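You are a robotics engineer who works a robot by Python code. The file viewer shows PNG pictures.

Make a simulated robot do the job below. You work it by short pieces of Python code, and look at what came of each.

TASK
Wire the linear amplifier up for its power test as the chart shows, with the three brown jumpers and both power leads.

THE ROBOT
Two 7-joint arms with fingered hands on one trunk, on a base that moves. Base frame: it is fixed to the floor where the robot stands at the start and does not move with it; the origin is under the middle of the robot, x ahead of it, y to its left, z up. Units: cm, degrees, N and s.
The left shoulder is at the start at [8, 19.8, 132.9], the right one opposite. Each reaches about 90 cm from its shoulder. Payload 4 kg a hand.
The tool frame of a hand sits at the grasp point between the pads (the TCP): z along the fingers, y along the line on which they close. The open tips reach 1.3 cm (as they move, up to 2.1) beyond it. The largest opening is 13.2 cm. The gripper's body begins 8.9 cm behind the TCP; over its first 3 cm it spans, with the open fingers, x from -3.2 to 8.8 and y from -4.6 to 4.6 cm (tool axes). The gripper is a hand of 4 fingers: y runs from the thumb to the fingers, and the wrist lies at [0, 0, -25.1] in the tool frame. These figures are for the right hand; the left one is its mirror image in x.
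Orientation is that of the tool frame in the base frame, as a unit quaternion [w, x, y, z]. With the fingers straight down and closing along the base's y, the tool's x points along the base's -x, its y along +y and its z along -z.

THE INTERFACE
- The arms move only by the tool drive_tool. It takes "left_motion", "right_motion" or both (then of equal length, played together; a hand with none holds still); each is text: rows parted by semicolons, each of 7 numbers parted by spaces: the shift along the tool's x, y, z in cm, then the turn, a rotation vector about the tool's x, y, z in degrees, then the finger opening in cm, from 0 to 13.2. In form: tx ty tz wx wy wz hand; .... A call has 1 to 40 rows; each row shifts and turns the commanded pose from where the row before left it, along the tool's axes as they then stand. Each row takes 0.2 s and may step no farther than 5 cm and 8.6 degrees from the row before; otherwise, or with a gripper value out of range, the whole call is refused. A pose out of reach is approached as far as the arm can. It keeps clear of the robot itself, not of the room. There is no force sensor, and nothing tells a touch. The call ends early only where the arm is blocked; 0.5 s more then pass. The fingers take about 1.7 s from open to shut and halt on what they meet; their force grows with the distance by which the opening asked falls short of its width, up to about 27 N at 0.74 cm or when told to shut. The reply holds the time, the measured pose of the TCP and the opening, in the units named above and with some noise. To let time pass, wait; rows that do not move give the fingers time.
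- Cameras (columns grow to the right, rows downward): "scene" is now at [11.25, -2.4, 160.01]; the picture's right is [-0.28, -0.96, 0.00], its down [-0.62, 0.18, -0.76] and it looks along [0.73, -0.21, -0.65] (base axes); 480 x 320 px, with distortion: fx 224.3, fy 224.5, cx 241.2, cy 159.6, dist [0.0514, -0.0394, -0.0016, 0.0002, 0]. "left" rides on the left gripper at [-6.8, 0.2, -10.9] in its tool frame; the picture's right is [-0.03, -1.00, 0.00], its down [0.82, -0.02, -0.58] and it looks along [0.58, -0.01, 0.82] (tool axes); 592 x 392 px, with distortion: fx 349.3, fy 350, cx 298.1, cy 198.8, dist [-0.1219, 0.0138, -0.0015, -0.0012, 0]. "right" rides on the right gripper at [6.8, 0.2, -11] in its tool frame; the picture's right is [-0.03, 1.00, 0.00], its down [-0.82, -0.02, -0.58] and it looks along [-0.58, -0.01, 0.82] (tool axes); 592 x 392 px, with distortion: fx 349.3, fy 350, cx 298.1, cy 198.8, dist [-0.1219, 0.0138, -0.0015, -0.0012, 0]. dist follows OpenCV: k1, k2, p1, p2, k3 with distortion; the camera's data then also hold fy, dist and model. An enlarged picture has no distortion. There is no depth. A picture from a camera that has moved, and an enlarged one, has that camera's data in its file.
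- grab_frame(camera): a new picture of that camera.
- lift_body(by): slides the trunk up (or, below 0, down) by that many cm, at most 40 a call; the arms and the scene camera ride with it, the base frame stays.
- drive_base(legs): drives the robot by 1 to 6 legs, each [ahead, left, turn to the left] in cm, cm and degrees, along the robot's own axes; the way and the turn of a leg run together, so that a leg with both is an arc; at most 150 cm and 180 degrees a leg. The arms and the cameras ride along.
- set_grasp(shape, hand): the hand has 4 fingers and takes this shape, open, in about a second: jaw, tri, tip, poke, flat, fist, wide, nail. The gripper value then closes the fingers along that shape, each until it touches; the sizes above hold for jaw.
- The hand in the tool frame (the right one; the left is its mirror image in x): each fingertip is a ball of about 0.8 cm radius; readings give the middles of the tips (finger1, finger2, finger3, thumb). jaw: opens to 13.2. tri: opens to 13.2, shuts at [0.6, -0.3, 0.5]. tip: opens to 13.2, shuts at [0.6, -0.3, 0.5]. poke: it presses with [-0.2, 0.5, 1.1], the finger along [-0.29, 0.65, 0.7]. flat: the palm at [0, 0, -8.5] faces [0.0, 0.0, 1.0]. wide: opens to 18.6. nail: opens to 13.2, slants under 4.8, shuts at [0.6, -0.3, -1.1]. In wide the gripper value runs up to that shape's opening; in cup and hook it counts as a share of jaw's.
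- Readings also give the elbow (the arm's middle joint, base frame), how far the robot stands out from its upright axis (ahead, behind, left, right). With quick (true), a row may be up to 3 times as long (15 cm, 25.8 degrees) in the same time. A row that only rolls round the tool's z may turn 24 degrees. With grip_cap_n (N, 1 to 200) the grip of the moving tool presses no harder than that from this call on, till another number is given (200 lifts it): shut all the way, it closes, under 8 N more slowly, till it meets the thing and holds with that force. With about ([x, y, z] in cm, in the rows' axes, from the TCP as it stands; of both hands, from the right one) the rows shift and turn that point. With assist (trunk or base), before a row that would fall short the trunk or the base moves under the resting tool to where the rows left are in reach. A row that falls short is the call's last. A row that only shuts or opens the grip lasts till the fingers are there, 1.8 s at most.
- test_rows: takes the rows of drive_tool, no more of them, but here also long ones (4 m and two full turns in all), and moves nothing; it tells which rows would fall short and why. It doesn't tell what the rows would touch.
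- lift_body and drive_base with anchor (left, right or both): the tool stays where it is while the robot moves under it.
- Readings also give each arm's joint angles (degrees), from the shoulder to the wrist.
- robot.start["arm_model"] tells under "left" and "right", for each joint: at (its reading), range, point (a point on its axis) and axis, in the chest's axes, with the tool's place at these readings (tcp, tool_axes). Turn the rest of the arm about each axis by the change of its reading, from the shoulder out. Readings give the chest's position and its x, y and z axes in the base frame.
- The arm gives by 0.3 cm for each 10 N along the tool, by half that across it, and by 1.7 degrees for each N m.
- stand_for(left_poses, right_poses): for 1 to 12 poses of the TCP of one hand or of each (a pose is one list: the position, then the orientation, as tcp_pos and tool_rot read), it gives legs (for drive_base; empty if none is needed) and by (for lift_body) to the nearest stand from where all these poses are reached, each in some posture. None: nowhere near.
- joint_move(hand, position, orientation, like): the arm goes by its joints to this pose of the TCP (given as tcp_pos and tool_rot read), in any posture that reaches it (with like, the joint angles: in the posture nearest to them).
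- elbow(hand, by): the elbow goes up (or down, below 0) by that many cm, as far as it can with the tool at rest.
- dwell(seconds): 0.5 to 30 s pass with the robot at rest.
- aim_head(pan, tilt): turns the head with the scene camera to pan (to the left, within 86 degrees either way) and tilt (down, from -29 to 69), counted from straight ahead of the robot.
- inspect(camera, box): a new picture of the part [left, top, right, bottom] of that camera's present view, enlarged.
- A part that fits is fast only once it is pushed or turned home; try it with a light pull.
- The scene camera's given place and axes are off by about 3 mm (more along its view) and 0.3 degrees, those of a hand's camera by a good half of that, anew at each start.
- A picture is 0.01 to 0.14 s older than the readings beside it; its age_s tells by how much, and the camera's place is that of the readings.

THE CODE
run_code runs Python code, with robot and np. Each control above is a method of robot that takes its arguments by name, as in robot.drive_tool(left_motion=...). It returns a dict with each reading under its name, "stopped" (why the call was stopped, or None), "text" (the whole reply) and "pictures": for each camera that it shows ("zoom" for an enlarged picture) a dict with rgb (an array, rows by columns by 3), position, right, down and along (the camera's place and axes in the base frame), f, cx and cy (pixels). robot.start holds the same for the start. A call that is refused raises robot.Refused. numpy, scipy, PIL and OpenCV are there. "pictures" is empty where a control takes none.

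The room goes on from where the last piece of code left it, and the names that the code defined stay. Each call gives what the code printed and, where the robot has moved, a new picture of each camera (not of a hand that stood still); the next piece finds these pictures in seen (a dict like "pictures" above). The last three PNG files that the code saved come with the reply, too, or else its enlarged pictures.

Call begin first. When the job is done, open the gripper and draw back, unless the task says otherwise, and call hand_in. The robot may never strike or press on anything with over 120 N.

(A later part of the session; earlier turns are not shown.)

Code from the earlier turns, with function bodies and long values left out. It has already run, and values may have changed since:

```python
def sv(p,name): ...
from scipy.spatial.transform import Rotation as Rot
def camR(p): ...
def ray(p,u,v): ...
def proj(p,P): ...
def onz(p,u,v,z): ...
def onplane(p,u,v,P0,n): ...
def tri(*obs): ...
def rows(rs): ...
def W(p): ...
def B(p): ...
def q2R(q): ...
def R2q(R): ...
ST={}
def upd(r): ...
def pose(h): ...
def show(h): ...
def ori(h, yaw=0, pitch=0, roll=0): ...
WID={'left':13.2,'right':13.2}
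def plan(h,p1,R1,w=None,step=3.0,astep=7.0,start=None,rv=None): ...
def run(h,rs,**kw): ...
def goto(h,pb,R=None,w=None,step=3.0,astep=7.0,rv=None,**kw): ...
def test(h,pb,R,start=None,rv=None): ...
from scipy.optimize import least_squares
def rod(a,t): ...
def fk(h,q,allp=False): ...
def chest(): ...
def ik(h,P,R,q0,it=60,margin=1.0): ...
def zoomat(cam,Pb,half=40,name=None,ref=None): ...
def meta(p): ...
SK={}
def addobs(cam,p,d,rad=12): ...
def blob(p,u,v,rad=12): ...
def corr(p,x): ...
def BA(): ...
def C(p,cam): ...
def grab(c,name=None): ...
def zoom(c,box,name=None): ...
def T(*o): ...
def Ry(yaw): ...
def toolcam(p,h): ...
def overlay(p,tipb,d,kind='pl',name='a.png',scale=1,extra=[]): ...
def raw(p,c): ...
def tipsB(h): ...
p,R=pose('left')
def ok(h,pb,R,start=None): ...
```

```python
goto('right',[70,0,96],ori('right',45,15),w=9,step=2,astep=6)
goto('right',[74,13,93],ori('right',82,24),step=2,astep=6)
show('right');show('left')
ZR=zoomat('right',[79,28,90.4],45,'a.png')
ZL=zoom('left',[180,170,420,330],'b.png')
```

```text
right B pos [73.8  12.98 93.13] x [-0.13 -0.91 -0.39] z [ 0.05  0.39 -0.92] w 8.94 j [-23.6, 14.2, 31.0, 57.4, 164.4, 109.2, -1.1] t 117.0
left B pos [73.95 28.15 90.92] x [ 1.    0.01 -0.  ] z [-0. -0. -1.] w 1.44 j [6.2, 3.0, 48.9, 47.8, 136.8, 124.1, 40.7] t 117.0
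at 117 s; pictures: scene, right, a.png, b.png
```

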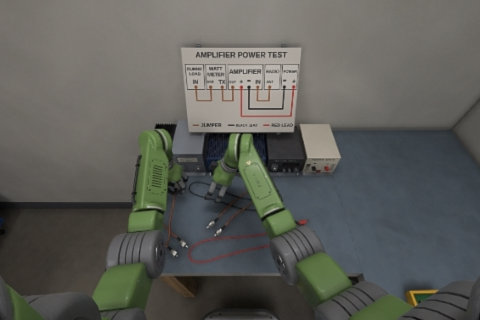

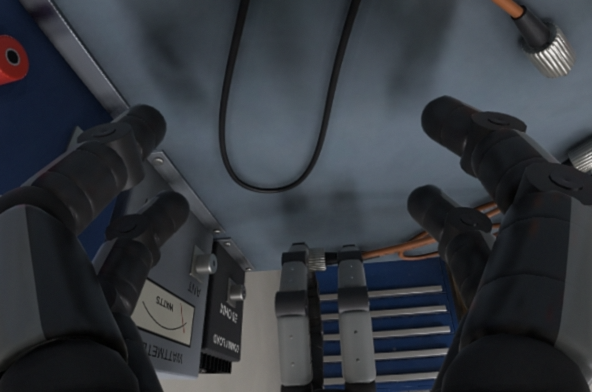

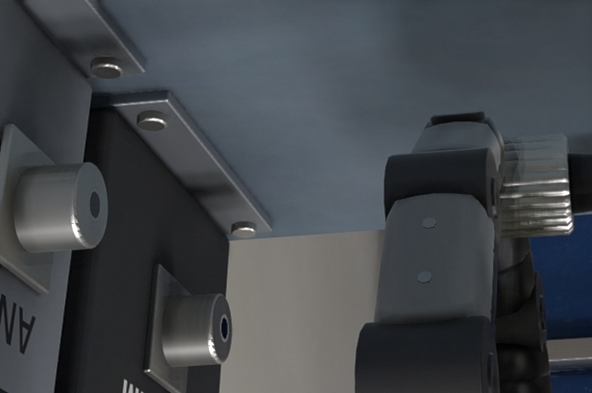

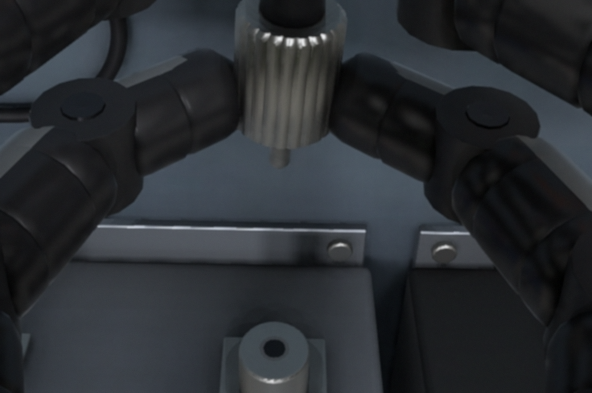

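```python
goto('left',[68,28,90.85],ori('left',0),step=1.5)
show('left')
ZR=zoomat('right',[69,28,90.5],36,'a.png')
ZL=zoom('left',[200,115,395,245],'b.png')
```

```text
left B pos [68.14 27.99 90.86] x [ 1. -0.  0.] z [ 0. -0. -1.] w 1.44 j [7.0, -13.0, 57.0, 58.8, 134.2, 128.4, 36.8] t 118.2
at 118 s; pictures: scene, left, a.png, b.png
```

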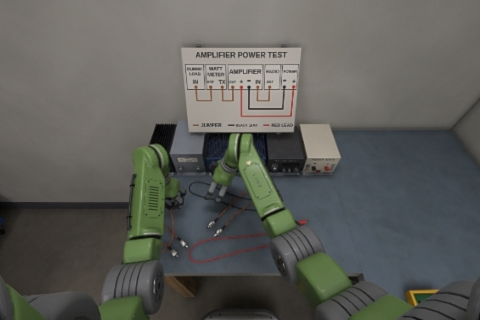

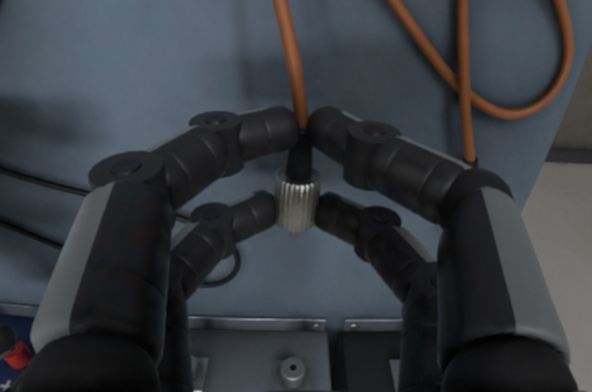

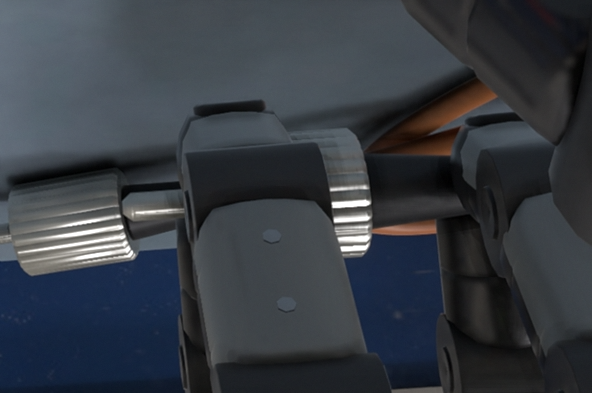

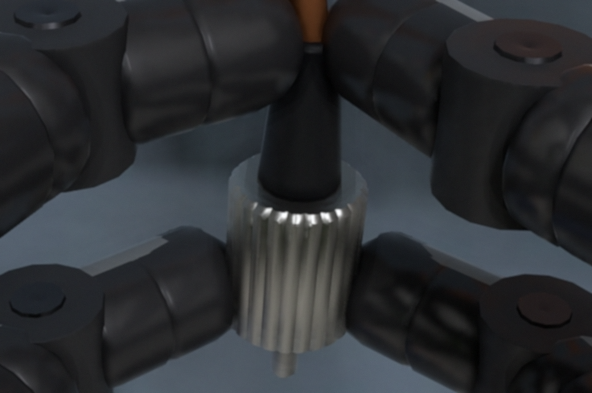

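```python
def dvec(yaw,pit): return np.array([np.cos(np.radians(yaw))*np.cos(np.radians(pit)),np.sin(np.radians(yaw))*np.cos(np.radians(pit)),np.sin(np.radians(pit))])
def fitplug(pts,tip0,yaw0=0,pit0=0,prior=None):
    # pts: (pic,u,v,s) s = distance behind the tip, or None for 'somewhere on the axis'
    def res(x):
        d=dvec(x[3],x[4]);out=[]
        for p,u,v,s in pts:
            k=np.linalg.norm(W(x[:3])-p['position'])/p['f']
            if s is not None: out+=list((proj(p,W(x[:3]-d*s))-[u,v])*k)
            else:
                a,b=proj(p,[W(x[:3]),W(x[:3]-d*4)]);t=(b-a)/np.linalg.norm(b-a);w=np.array([u,v])-a
                out.append((w[0]*t[1]-w[1]*t[0])*k)
        if prior: out+=list(prior(x))
        return np.array(out)
    s=least_squares(res,np.r_[tip0,yaw0,pit0]);print('fit',s.x,'res',s.fun)
    return s.x[:3],dvec(*s.x[3:])
def inhand(h,tip,d):
    p,R=pose(h); return R.T@(W(tip)-p),R.T@W(d)
tip,d=fitplug([(ZR,123,208,0),(ZR,450,186,None),(ZR,360,193,None),(ZL,284,367,0.1),(ZL,298,188,3.3),(ZL,312,33,None)],[71.6,28,90.4])
IH=inhand('left',tip,d);print(IH)
overlay(ZR,tip,d,name='a.png');overlay(ZL,tip,d,name='b.png')
```

```text
fit [71.4  27.78 90.65 -2.67  0.37] res [-0.08  0.01  0.04  0.01 -0.01  0.02  0.01 -0.11 -0.01]
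(array([3.27, 0.21, 0.22]), array([ 1.  ,  0.05, -0.  ]))
at 118 s; pictures: a.png, b.png
```

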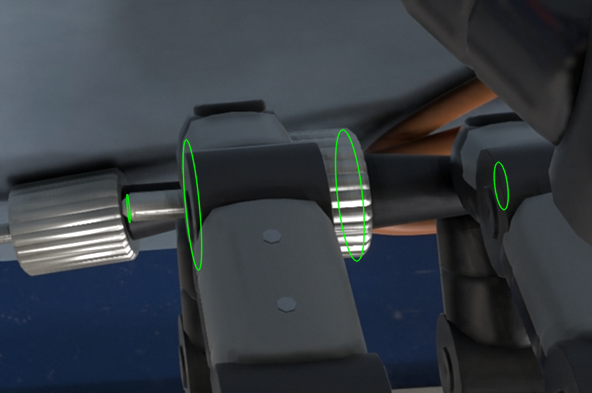

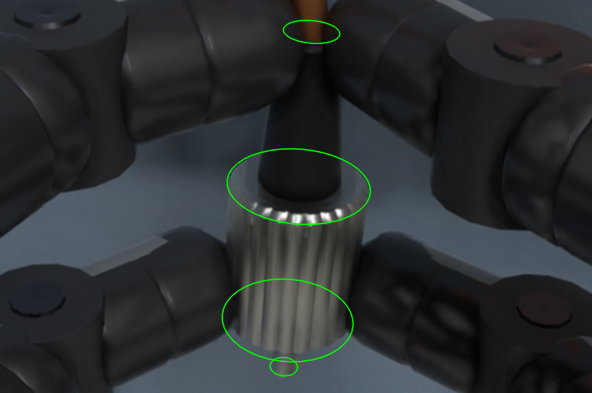

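```python
AX=dvec(0.2,0)
def toolfor(h,IH,tipb,d=AX,roll=0):
    R0=ori(h,0,0,roll); a=R0@IH[1]; b=W(d)
    ax=np.cross(a,b); s=np.linalg.norm(ax)
    R=(Rot.from_rotvec(ax/s*np.arctan2(s,a@b)).as_matrix() if s>1e-9 else np.eye(3))@R0
    return B(W(tipb)-R@IH[0]),R
def tipnow(h,IH):
    p,R=pose(h); return B(p+R@IH[0]),B(R@IH[1])
def place(h,IH,tipb,d=AX,step=1.0,n=2,roll=0):
    pb,R=toolfor(h,IH,tipb,d,roll)
    for i in range(n):
        goto(h,pb,R,step=step,astep=4)
        t,dd=tipnow(h,IH)
        if np.linalg.norm(t-tipb)<0.05: break
    print('tip',t,'err',t-tipb,'dir',np.degrees([np.arctan2(dd[1],dd[0]),np.arcsin(dd[2])]))
place('left',IH,SK['ant']-AX*0.7,n=3)
ZR=zoomat('right',SK['ant']-[1.5,0,0],36)
ZL=zoomat('left',SK['ant']-[0.7,0,0],45)
t,d=tipnow('left',IH)
overlay(ZR,t,d,name='a.png',extra=[SK['ant']]);overlay(ZL,t,d,name='b.png',extra=[SK['ant']])
```

```text
tip [82.44 27.9  90.32] err [ 0.05 -0.09 -0.01] dir [ 0.1  -0.33]
at 123 s; pictures: scene, left, a.png, b.png
```

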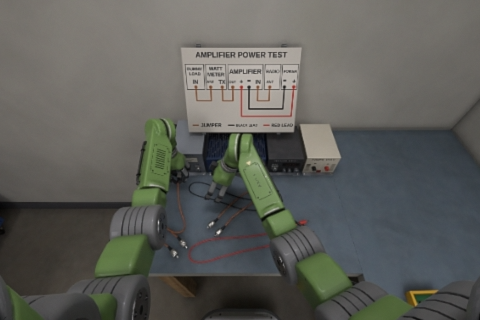

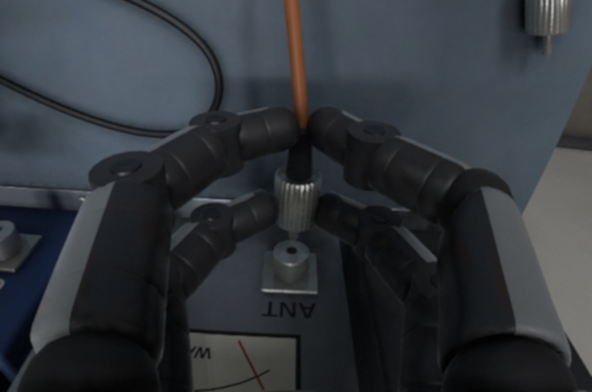

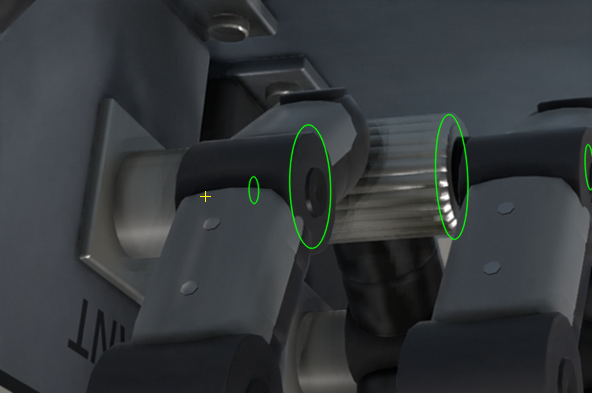

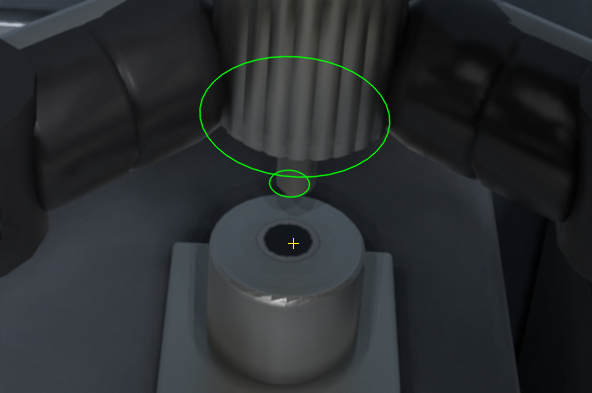

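```python
def nudge(h,db,n=1,w=None,**kw):
    p,R=pose(h); v=R.T@W(db)/n
    return run(h,[list(v)+[0,0,0,WID[h] if w is None else w]]*n,**kw)
def rep(h,IH,k):
    t,dd=tipnow(h,IH); print('tip-socket',t-SK[k],'dir',np.degrees([np.arctan2(dd[1],dd[0]),np.arcsin(dd[2])]),'w',ST[h+'_width'])
nudge('left',[0.3,-0.05,0.05]);rep('left',IH,'ant')
for i in range(3):
    nudge('left',AX*0.3);rep('left',IH,'ant')
ZL=zoomat('left',SK['ant']-[0.7,0,0],45,'a.png')
```

```text
tip-socket [-0.28 -0.06  0.03] dir [ 0.1  -0.33] w 1.44
tip-socket [-0.   -0.08 -0.11] dir [ 0.1  -0.33] w 1.44
tip-socket [0.11 0.03 0.05] dir [ 0.1  -0.33] w 1.44
tip-socket [ 0.42 -0.08 -0.  ] dir [ 0.1  -0.32] w 1.44
at 125 s; pictures: scene, left, a.png
```

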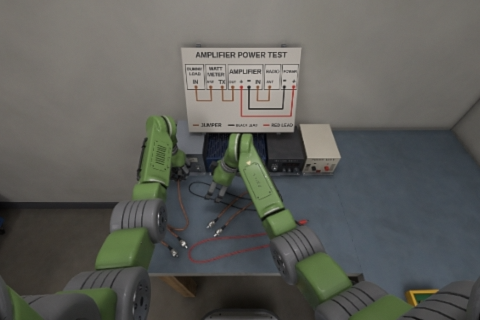

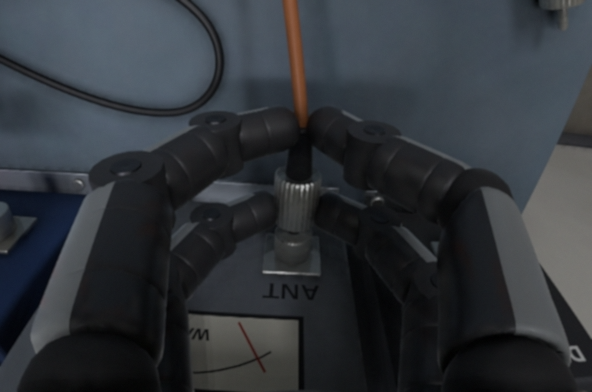

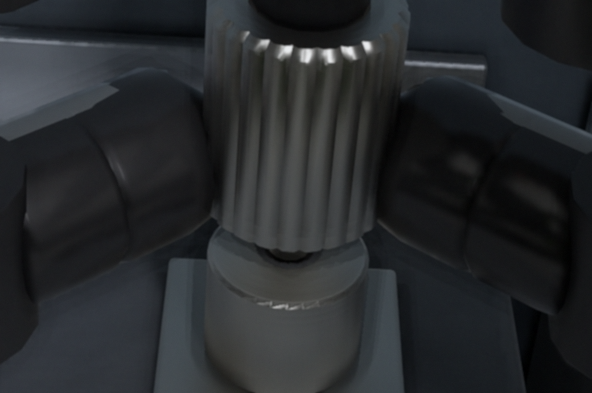

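```python
for i in range(4):
    nudge('left',AX*0.2);rep('left',IH,'ant')
ZL=zoomat('left',SK['ant']-[0.7,0,0],45,'b.png')
ZR=zoomat('right',SK['ant']-[1.5,0,0],36)
t,d=tipnow('left',IH);overlay(ZR,t,d,name='a.png',extra=[SK['ant']])
```

```text
tip-socket [ 0.44 -0.12 -0.02] dir [ 0.46 -0.33] w 1.43
tip-socket [ 0.43 -0.04  0.02] dir [ 0.46 -0.33] w 1.43
tip-socket [ 0.66 -0.06 -0.  ] dir [ 0.46 -0.33] w 1.43
tip-socket [ 0.95 -0.08  0.  ] dir [ 0.46 -0.35] w 1.44
at 127 s; pictures: scene, left, b.png, a.png
```

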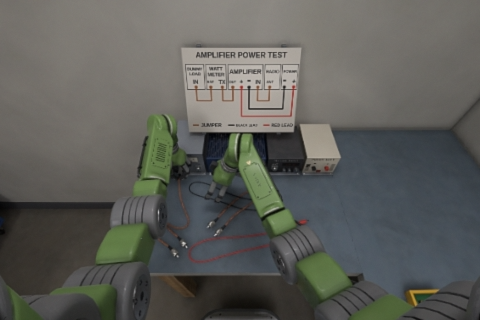

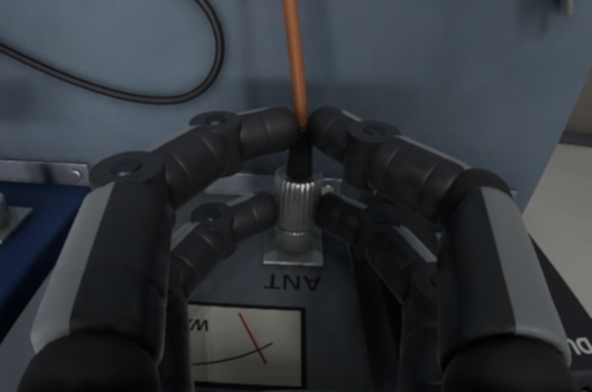

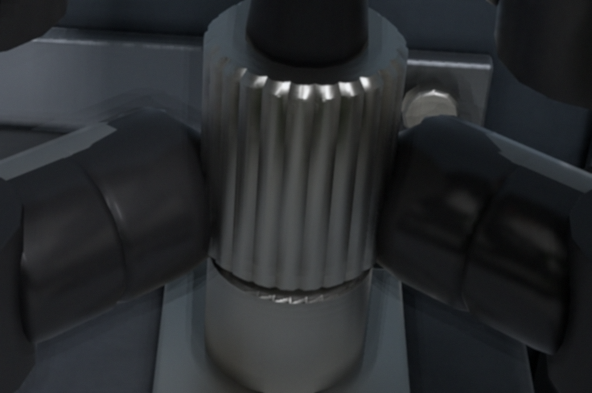

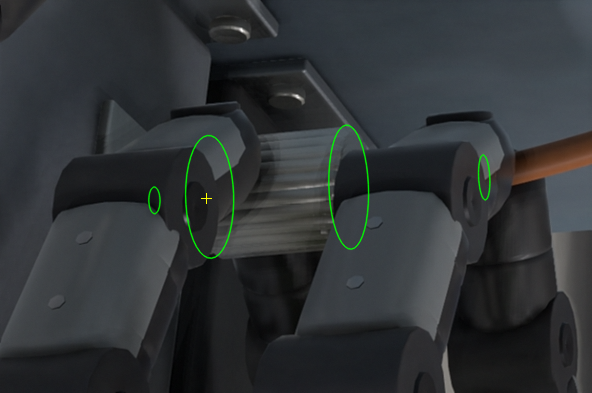

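```python
for i in range(2):
    nudge('left',AX*0.15);rep('left',IH,'ant')
    upd(robot.dwell(seconds=0.5));rep('left',IH,'ant')
ZL=zoomat('left',SK['ant']-[0.7,0,0],45,'b.png')
```

```text
tip-socket [ 1.03 -0.07 -0.1 ] dir [ 0.46 -0.35] w 1.43
tip-socket [ 1.03 -0.07 -0.1 ] dir [ 0.46 -0.35] w 1.43
tip-socket [ 1.04 -0.07 -0.1 ] dir [ 0.46 -0.35] w 1.41
tip-socket [ 1.05 -0.07 -0.1 ] dir [ 0.46 -0.46] w 1.41
at 129 s; pictures: scene, b.png
```

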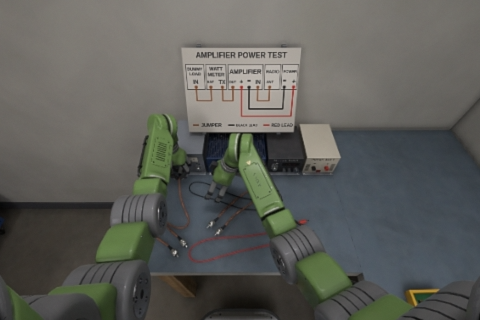

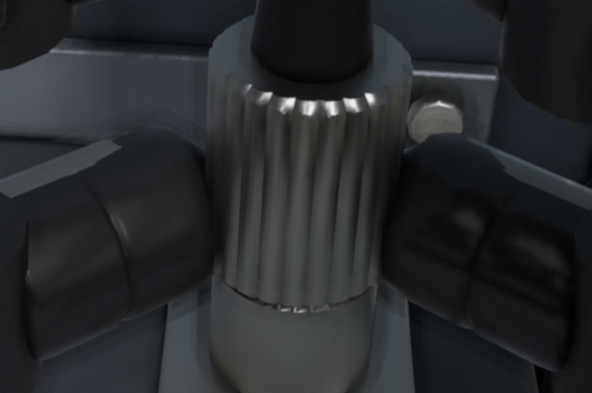

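```python
for i in range(5):
    nudge('left',-AX*0.16);print(round(1.65-0.16*(i+1),2),end=' ');rep('left',IH,'ant')
ZL=zoomat('left',SK['ant']-[0.7,0,0],45,'b.png')
```

```text
1.49 tip-socket [ 1.04 -0.07 -0.1 ] dir [ 0.46 -0.35] w 1.41
1.33 tip-socket [ 1.02 -0.08 -0.08] dir [ 0.46 -0.24] w 1.41
1.17 tip-socket [ 1.02 -0.07 -0.07] dir [ 0.33 -0.24] w 1.41
1.01 tip-socket [ 1.01 -0.08 -0.05] dir [ 0.22 -0.11] w 1.41
0.85 tip-socket [ 0.98 -0.08 -0.04] dir [ 0.22 -0.11] w 1.41
at 131 s; pictures: scene, b.png
```

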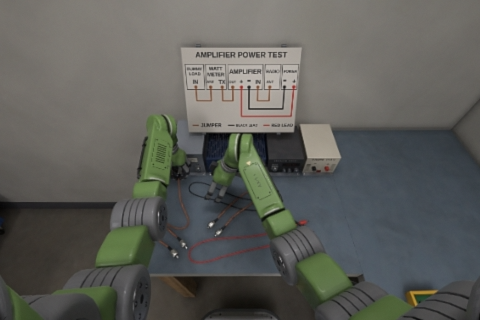

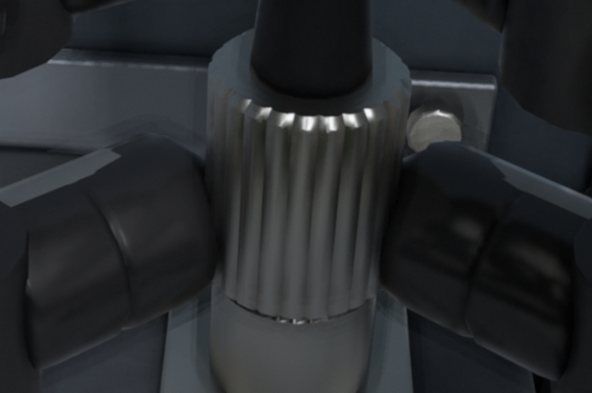

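```python
nudge('left',-AX*0.15);upd(robot.dwell(seconds=0.5));rep('left',IH,'ant')
ZL=zoomat('left',SK['ant']-[0.7,0,0],45,'a.png')
nudge('left',AX*0.6,n=3);rep('left',IH,'ant')
nudge('left',-AX*0.2);rep('left',IH,'ant')
run('left',[[0,0,0,0,0,0,3.0]]*2)
rep('left',IH,'ant')
ZL=zoomat('left',SK['ant']-[0.7,0,0],45,'b.png')
```

```text
tip-socket [ 1.04 -0.12  0.13] dir [ 0.22 -0.01] w 1.41
tip-socket [ 1.08 -0.1   0.09] dir [ 0.33 -0.35] w 1.41
tip-socket [ 1.08 -0.11  0.1 ] dir [ 0.33 -0.24] w 1.41
tip-socket [ 1.2  -0.14  0.  ] dir [ 0.22 -0.24] w 3.08
at 134 s; pictures: scene, left, a.png, b.png
```

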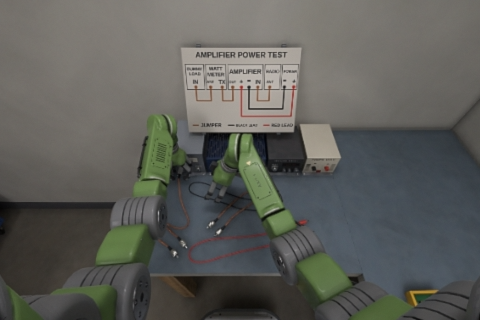

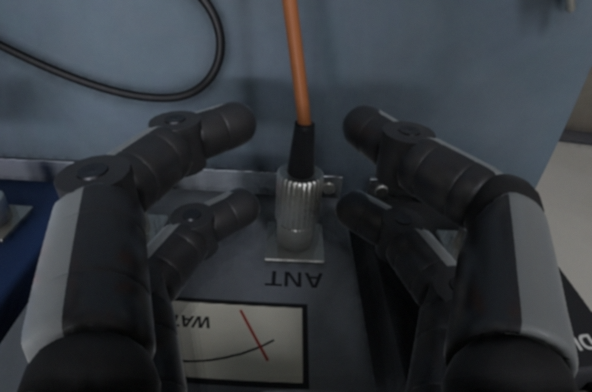

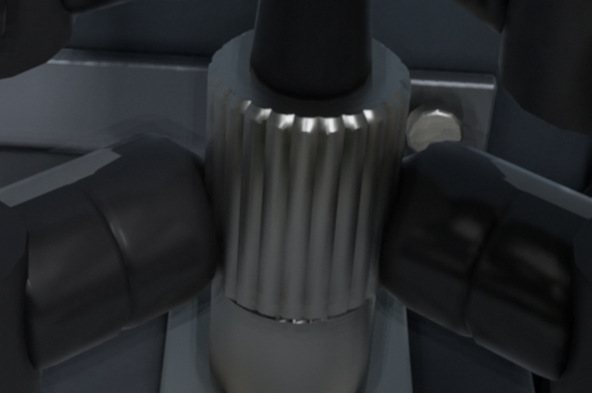

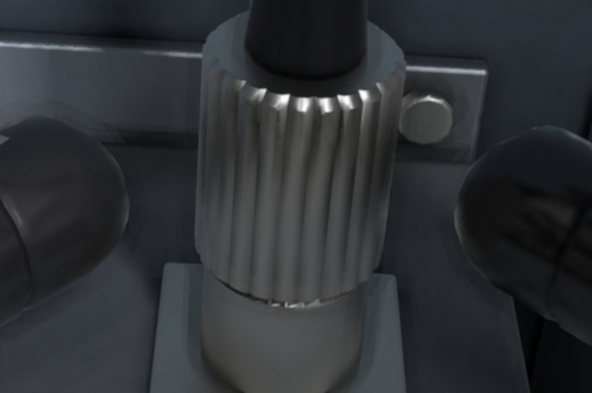

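```python
nudge('left',[-0.5,0,4],n=4)
goto('left',[69,36,94],ori('left',0),step=2)
ZR=zoomat('right',SK['ant']-[1.5,0,0],36,'a.png')
ZL=zoomat('left',[73,37,87],70,'b.png')
```

```text
at 138 s; pictures: scene, left, a.png, b.png
```

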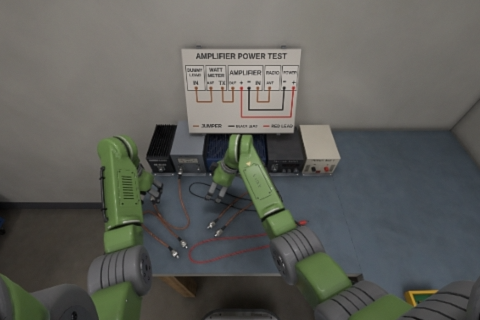

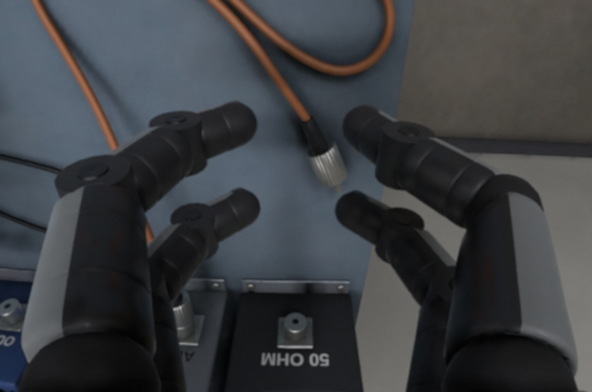

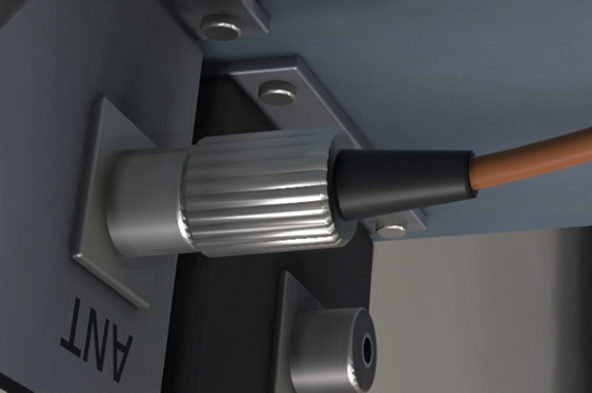

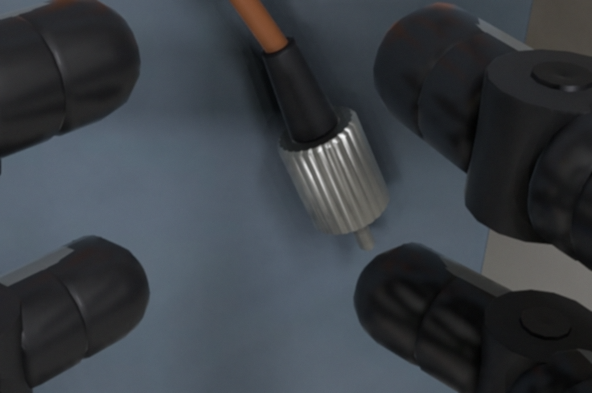

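```python
def lying(p,tipuv,bootuv,z=86.93):
    t=B(onz(p,*tipuv,z));b=B(onz(p,*bootuv,z));v=t-b
    yaw=np.degrees(np.arctan2(v[1],v[0]));print('tip',t,'len',np.linalg.norm(v),'yaw',yaw);return t,yaw
def hover(h,tip,yaw,S=1.55,up=2.2,w=3.0,lat=0,zt=0.42,rv=None):
    g=tip-Ry(yaw)*(S+1.8)+[0,0,zt]+Ry(yaw+90)*lat
    goto(h,g+[0,0,up],ori(h,yaw),w=w,step=2,astep=6,rv=rv)
    goto(h,g+[0,0,up],ori(h,yaw),w=w)
    return g
tip,yaw=lying(ZL,(368,248),(276,45))
g=hover('left',tip,yaw)
ZL=zoomat('left',tip-Ry(yaw)*2.6,70)
overlay(ZL,tip,Ry(yaw),name='a.png')
```

```text
tip [74.34 38.74 86.93] len 5.375191542235167 yaw 25.193204664563414
at 140 s; pictures: scene, left, a.png
```

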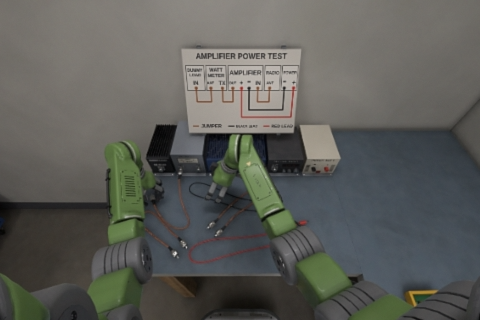

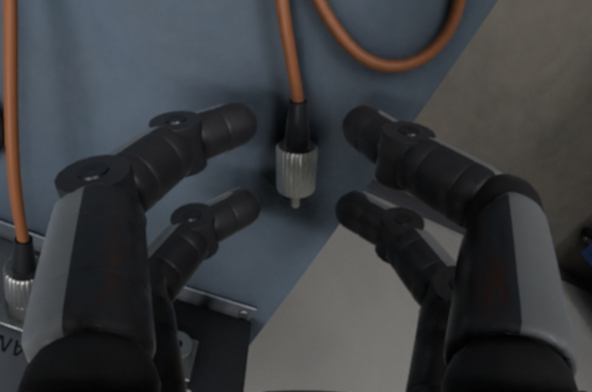

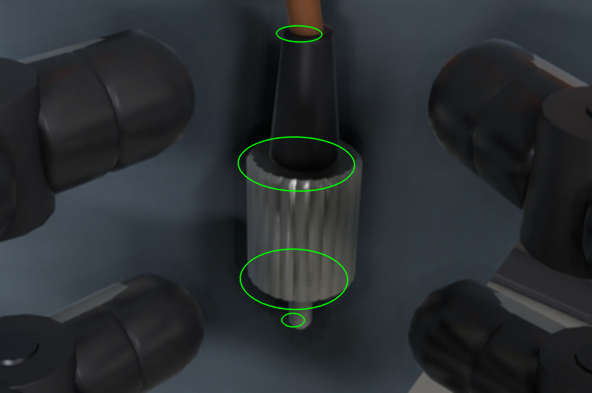

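```python
def pick(h,g,yaw,wmid=2.2,cap=20,up=3.5):
    goto(h,g+[0,0,0.5],ori(h,yaw),step=0.7)
    goto(h,g,ori(h,yaw),step=0.5)
    run(h,[[0,0,0,0,0,0,wmid]])
    run(h,[[0,0,0,0,0,0,0]]*2,grip_cap_n=cap)
    print('grip',B(pose(h)[0])-g,ST[h+'_width'],ST[h+'_fingertips'])
    nudge(h,[0,0,up],n=int(np.ceil(up/0.8)))
    print('lifted',ST[h+'_width'],ST[h+'_fingertips'])
pick('left',g,yaw)
goto('left',[69,35.5,90.8],ori('left',0),step=1,astep=4)
goto('right',[74,18,94.5],ori('right',84,22),step=2)
show('left');show('right')
def meas(h,oh):
    p=B(pose(h)[0]+pose(h)[1]@np.array([1.0 if h=='left' else -1.0,0,0.3]))
    ZO=zoomat(oh,p,36,'a.png'); ZH=zoom(h,[200,115,395,245],'b.png'); return ZO,ZH
ZR,ZL=meas('left','right')
```

```text
grip [ 0.01 -0.03  0.14] 0.56 [[-1.86, 1.02, 0.53], [1.77, 1.37, 0.43], [1.77, -1.33, 0.46], [-1.76, -0.86, 0.55]]
lifted 0.52 [[-1.86, 1.02, 0.53], [1.8, 1.41, 0.61], [1.77, -1.33, 0.46], [-1.76, -0.86, 0.55]]
left B pos [68.69 35.52 90.83] x [ 1.    0.01 -0.01] z [-0.01 -0.   -1.  ] w 0.52 j [16.7, -7.4, 55.8, 52.7, 135.2, 126.6, 28.8] t 148.5
right B pos [74.07 18.01 94.48] x [-0.1  -0.92 -0.38] z [ 0.04  0.38 -0.93] w 8.94 j [-28.7, 22.5, 26.2, 53.2, 163.7, 107.8, 2.1] t 148.5
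at 148 s; pictures: scene, right, left, a.png, b.png
```

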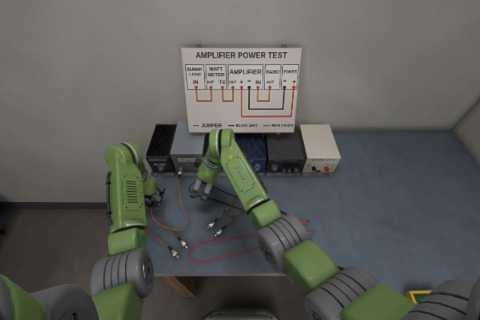

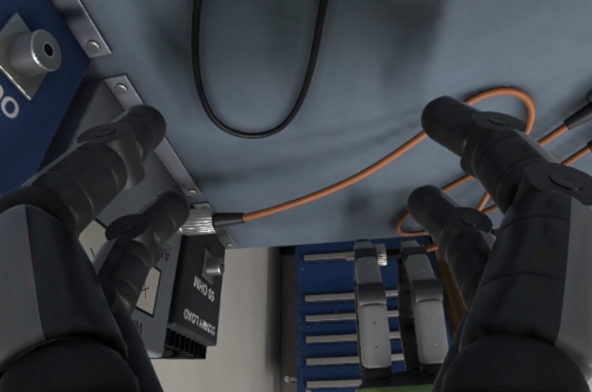

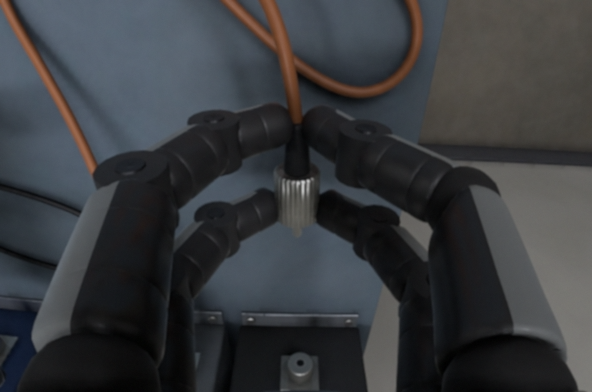

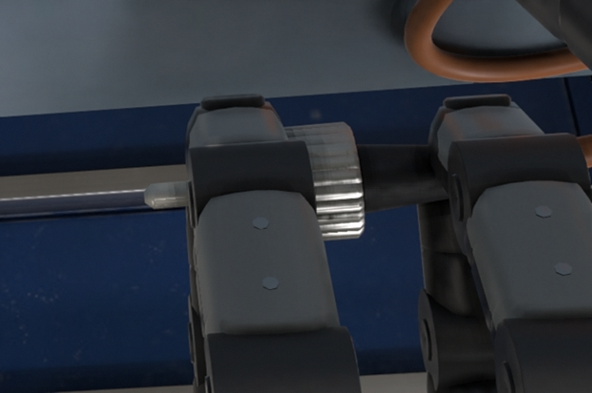

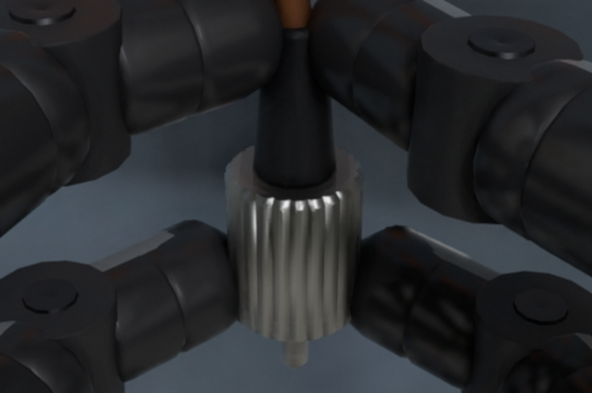

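```python
tip,d=fitplug([(ZR,145,196,0),(ZR,425,174,None),(ZR,352,180,None),(ZL,296,358,0.1),(ZL,294,174,3.35),(ZL,293,18,None)],[72,35.5,90.4])
IH=inhand('left',tip,d);print(IH)
def pre(h,oh,IH,k,gap=0.6,kind='pl'):
    place(h,IH,SK[k]-AX*gap,n=3)
    ZH=zoomat(h,SK[k]-[0.7,0,0],45)
    t,d=tipnow(h,IH)
    overlay(ZH,t,d,kind,name='b.png',extra=[SK[k]])
    ZO=None
    if oh:
        ZO=zoomat(oh,SK[k]-[1.5,0,0],36);overlay(ZO,t,d,kind,name='a.png',extra=[SK[k]])
    return ZO,ZH
ZR,ZL=pre('left','right',IH,'load',0.8)
```

```text
fit [72.09 35.52 90.5   2.14  0.03] res [-0.11  0.03  0.03  0.02 -0.01 -0.01 -0.01 -0.11 -0.01]
(array([3.4 , 0.03, 0.31]), array([ 1.  , -0.03, -0.01]))
  off by [ 0.33 -0.01  0.14] 0.2845384549589846
tip [82.26 36.14 90.41] err [ 0.21  0.11 -0.05] dir [ 0.3  -0.16]
at 152 s; pictures: scene, left, b.png, a.png
```

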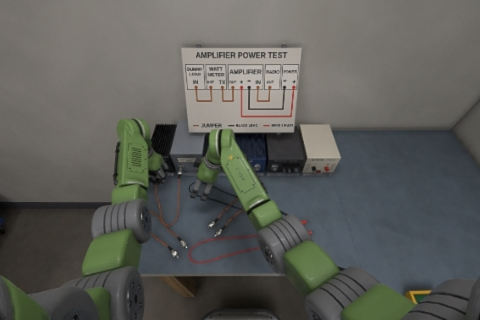

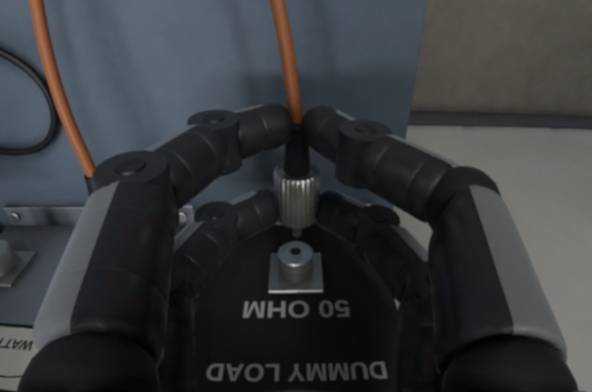

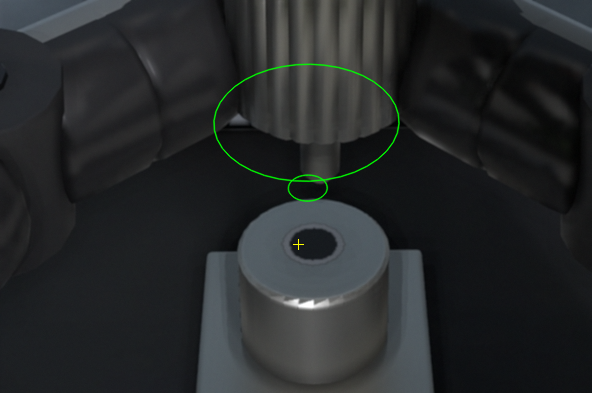

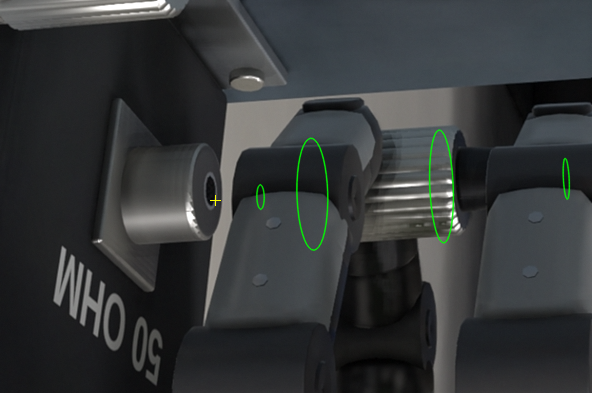

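```python
r=robot.inspect(camera='left',box=[200,115,395,245]);print([k for k in r.keys()][:8])
upd(robot.dwell(seconds=0.5));rep('left',IH,'load')
nudge('left',[0.3,-0.07,-0.07]);rep('left',IH,'load')
for i in range(3):
    nudge('left',AX*0.3);rep('left',IH,'load')
ZL=zoomat('left',SK['load']-[0.7,0,0],45,'a.png')
```

```text
['stopped', 'text', '2.98 times; it has an f, cx and cy of its own', 'pictures']
tip-socket [-0.63  0.11 -0.04] dir [ 0.3  -0.16] w 0.52
tip-socket [-0.43 -0.02  0.07] dir [ 0.3  -0.16] w 0.52
tip-socket [-0.03 -0.01 -0.07] dir [ 0.3  -0.26] w 0.52
tip-socket [ 0.33 -0.12  0.08] dir [ 0.3  -0.16] w 0.52
tip-socket [ 0.43  0.03 -0.1 ] dir [ 0.18 -0.28] w 0.51
at 155 s; pictures: scene, left, a.png
```

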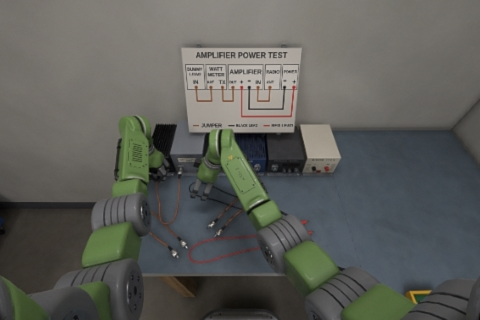

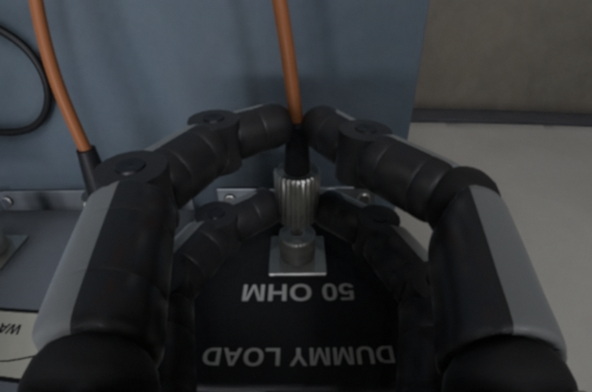

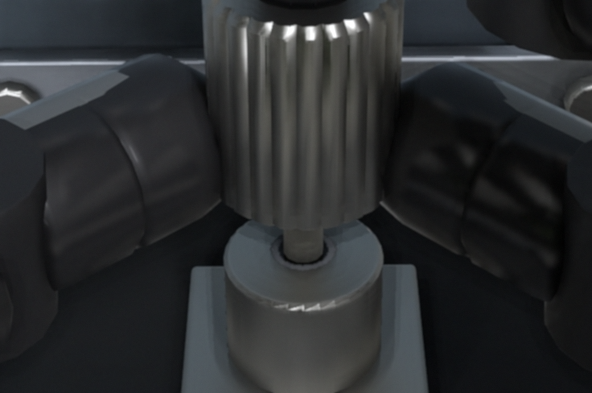

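```python
for i in range(5):
    nudge('left',AX*0.22);rep('left',IH,'load')
ZL=zoomat('left',SK['load']-[0.7,0,0],45,'a.png')
```

```text
tip-socket [ 0.64  0.07 -0.  ] dir [ 0.18 -0.16] w 0.51
tip-socket [ 0.88 -0.   -0.09] dir [ 0.3  -0.28] w 0.51
tip-socket [ 0.74  0.   -0.12] dir [ 0.18 -0.39] w 0.51
tip-socket [ 0.95 -0.04 -0.16] dir [ 0.18 -0.39] w 0.51
tip-socket [ 1.24 -0.07 -0.07] dir [ 0.18 -0.39] w 0.51
at 158 s; pictures: scene, left, a.png
```

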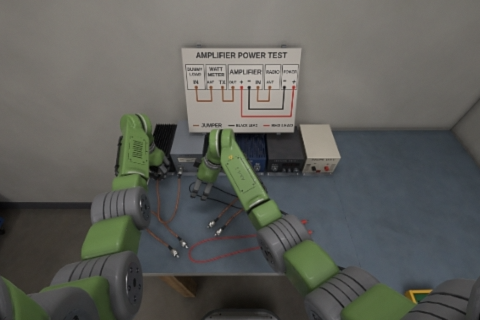

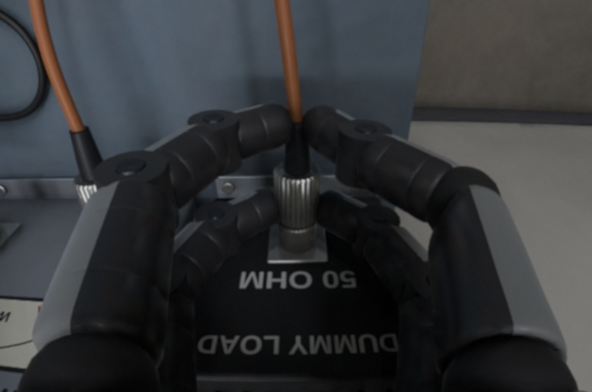

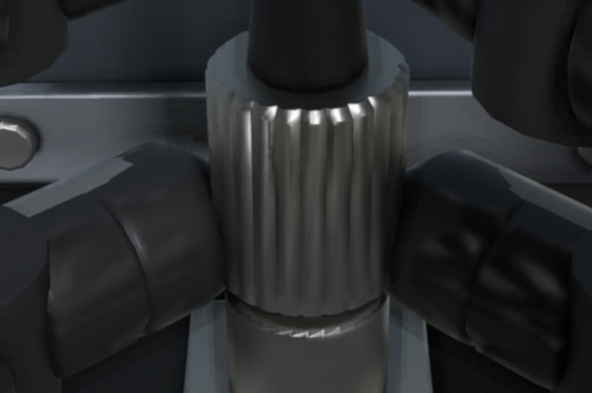

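```python
for i in range(3):
    nudge('left',AX*0.17);rep('left',IH,'load')
ZL=zoomat('left',SK['load']-[0.7,0,0],45,'a.png')
nudge('left',-AX*0.85,n=4);rep('left',IH,'load')
ZL=zoomat('left',SK['load']-[0.7,0,0],45,'b.png')
```

```text
tip-socket [ 1.53 -0.   -0.03] dir [ 0.18 -0.39] w 0.51
tip-socket [ 1.55 -0.   -0.04] dir [ 0.3  -0.49] w 0.51
tip-socket [ 1.56 -0.   -0.04] dir [ 0.41 -0.49] w 0.51
tip-socket [ 1.51 -0.   -0.01] dir [ 0.3  -0.26] w 0.51
at 161 s; pictures: scene, a.png, b.png
```

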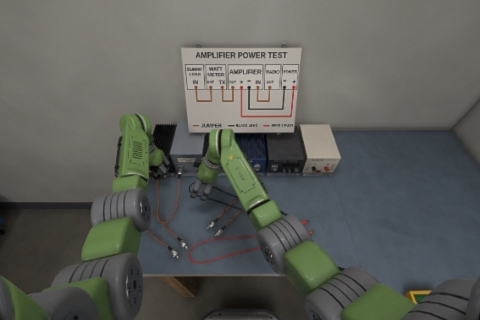

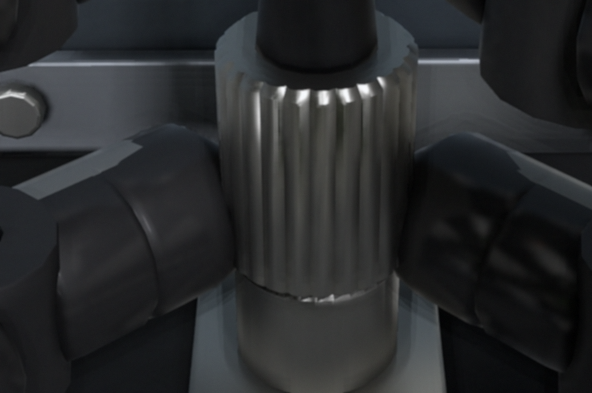

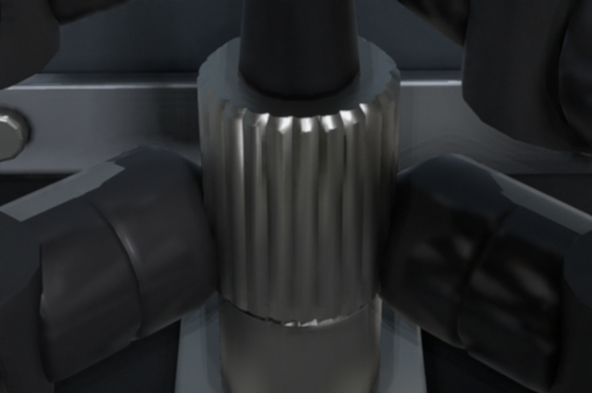

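```python
nudge('left',AX*0.45,n=2);nudge('left',-AX*0.2)
run('left',[[0,0,0,0,0,0,3.0]]*2)
nudge('left',[-0.5,0,4],n=4)
goto('left',[70,33,97],ori('left',0),step=2)
ZR=zoomat('right',SK['load']-[1.5,2,0],45,'a.png')
goto('right',[70,0,97],ori('right',45,10),step=2,astep=6)
goto('right',[64,-14,98],ori('right',0,0),step=2,astep=6)
goto('left',[58,27,97],ori('left',-70),step=2,astep=6,w=9)
goto('left',[57,27,95],ori('left',-135),step=2,astep=6)
show('left')
```

```text
off by [-0.21 -0.07  0.21] 0.21957680771012766
STOPPED: stopped in row 10 (left hand): the arm was blocked (arm near the robot's body); the commanded pose is now the measured one
  off by [ 0.17 -0.08  0.36] 17.39368567342664
left B pos [57.17 26.92 95.36] x [-0.46 -0.89  0.  ] z [ 0.   -0.01 -1.  ] w 8.85 j [7.9, -47.8, 82.1, 71.7, 130.4, 134.3, -85.5] t 177.2
at 177 s; pictures: scene, right, left, a.png
```

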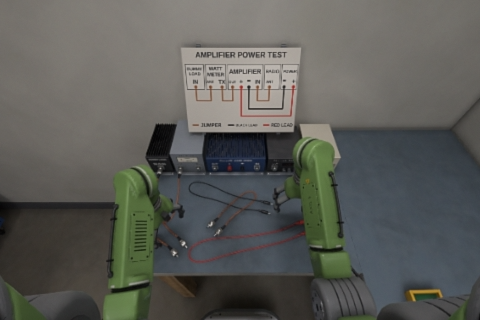

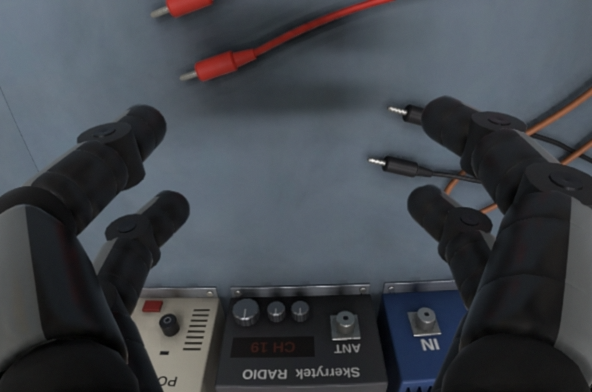

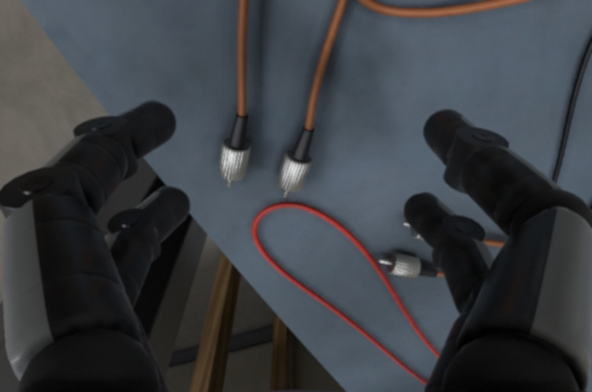

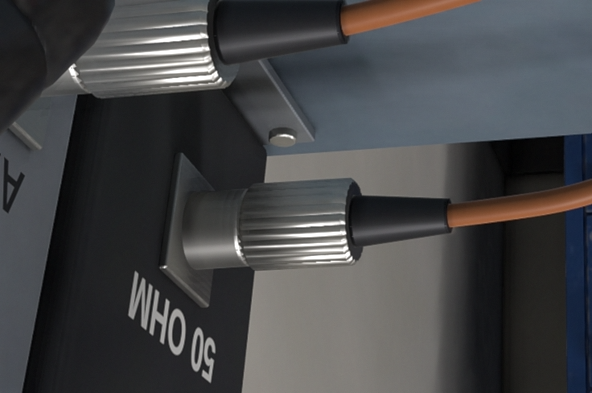

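```python
r=upd(robot.elbow(hand='left',by=-3));show('left');print(ST['left_elbow'])
ZL=zoom('left',[190,100,340,200],'a.png')
for y in [-120,-135]:
  for pb in [[53,26,88],[55,24,88],[52,29,88]]:
    print(y,pb,ok('left',pb,ori('left',y))[:170])
```

```text
left B pos [57.17 26.92 95.34] x [-0.46 -0.89  0.  ] z [ 0.   -0.01 -1.  ] w 8.85 j [7.9, -47.8, 82.0, 71.7, 130.4, 134.3, -85.4] t 177.9
[31.88, 14.92, 115.81]
-120 [53, 26, 88] every row is in reach
-120 [55, 24, 88] every row is in reach
-120 [52, 29, 88] every row is in reach
-135 [53, 26, 88] every row is in reach
-135 [55, 24, 88] every row is in reach
-135 [52, 29, 88] every row is in reach
at 178 s; pictures: scene, a.png
```

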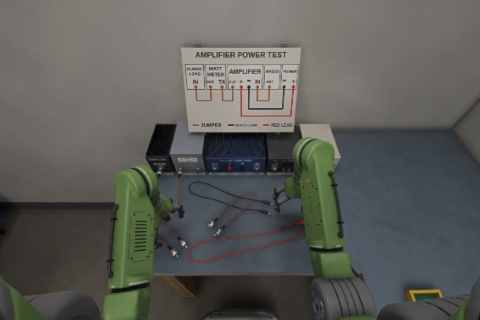

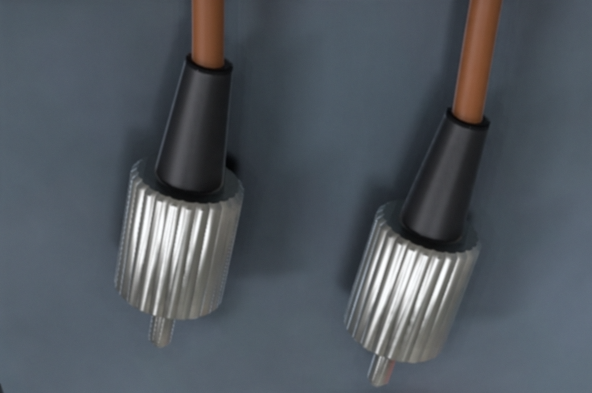

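```python
t1,y1=lying(ZL,(161,345),(209,62)); t2,y2=lying(ZL,(377,384),(468,117))
upd(robot.drive_base(legs=[[-6,5,0]]));print(ST['robot x, y, heading'],B(ST['chest position']))
goto('left',[56,27,94],ori('left',-125),step=2,astep=6)
show('left')
ZL=zoomat('left',(t1+t2)/2-Ry(-125)*2.6,70)
overlay(ZL,t1,Ry(y1),name='a.png',extra=[t2])
```

```text
tip [50.23 23.39 86.93] len 5.365971576093978 yaw -130.4971450182345
tip [53.24 20.98 86.93] len 5.3590104813771235 yaw -132.77155710515777
STOPPED: stopped in leg 1: the robot was blocked; the commanded pose is now the measured one
[16.23, 1.84, -14.9] [ 15.51   6.17 138.8 ]
left B pos [56.12 26.9  94.  ] x [-0.57 -0.82 -0.  ] z [ 0.  0. -1.] w 8.86 j [1.6, -41.3, 79.2, 65.8, 132.8, 130.1, -83.7] t 182.4
at 182 s; pictures: scene, right, left, a.png
```

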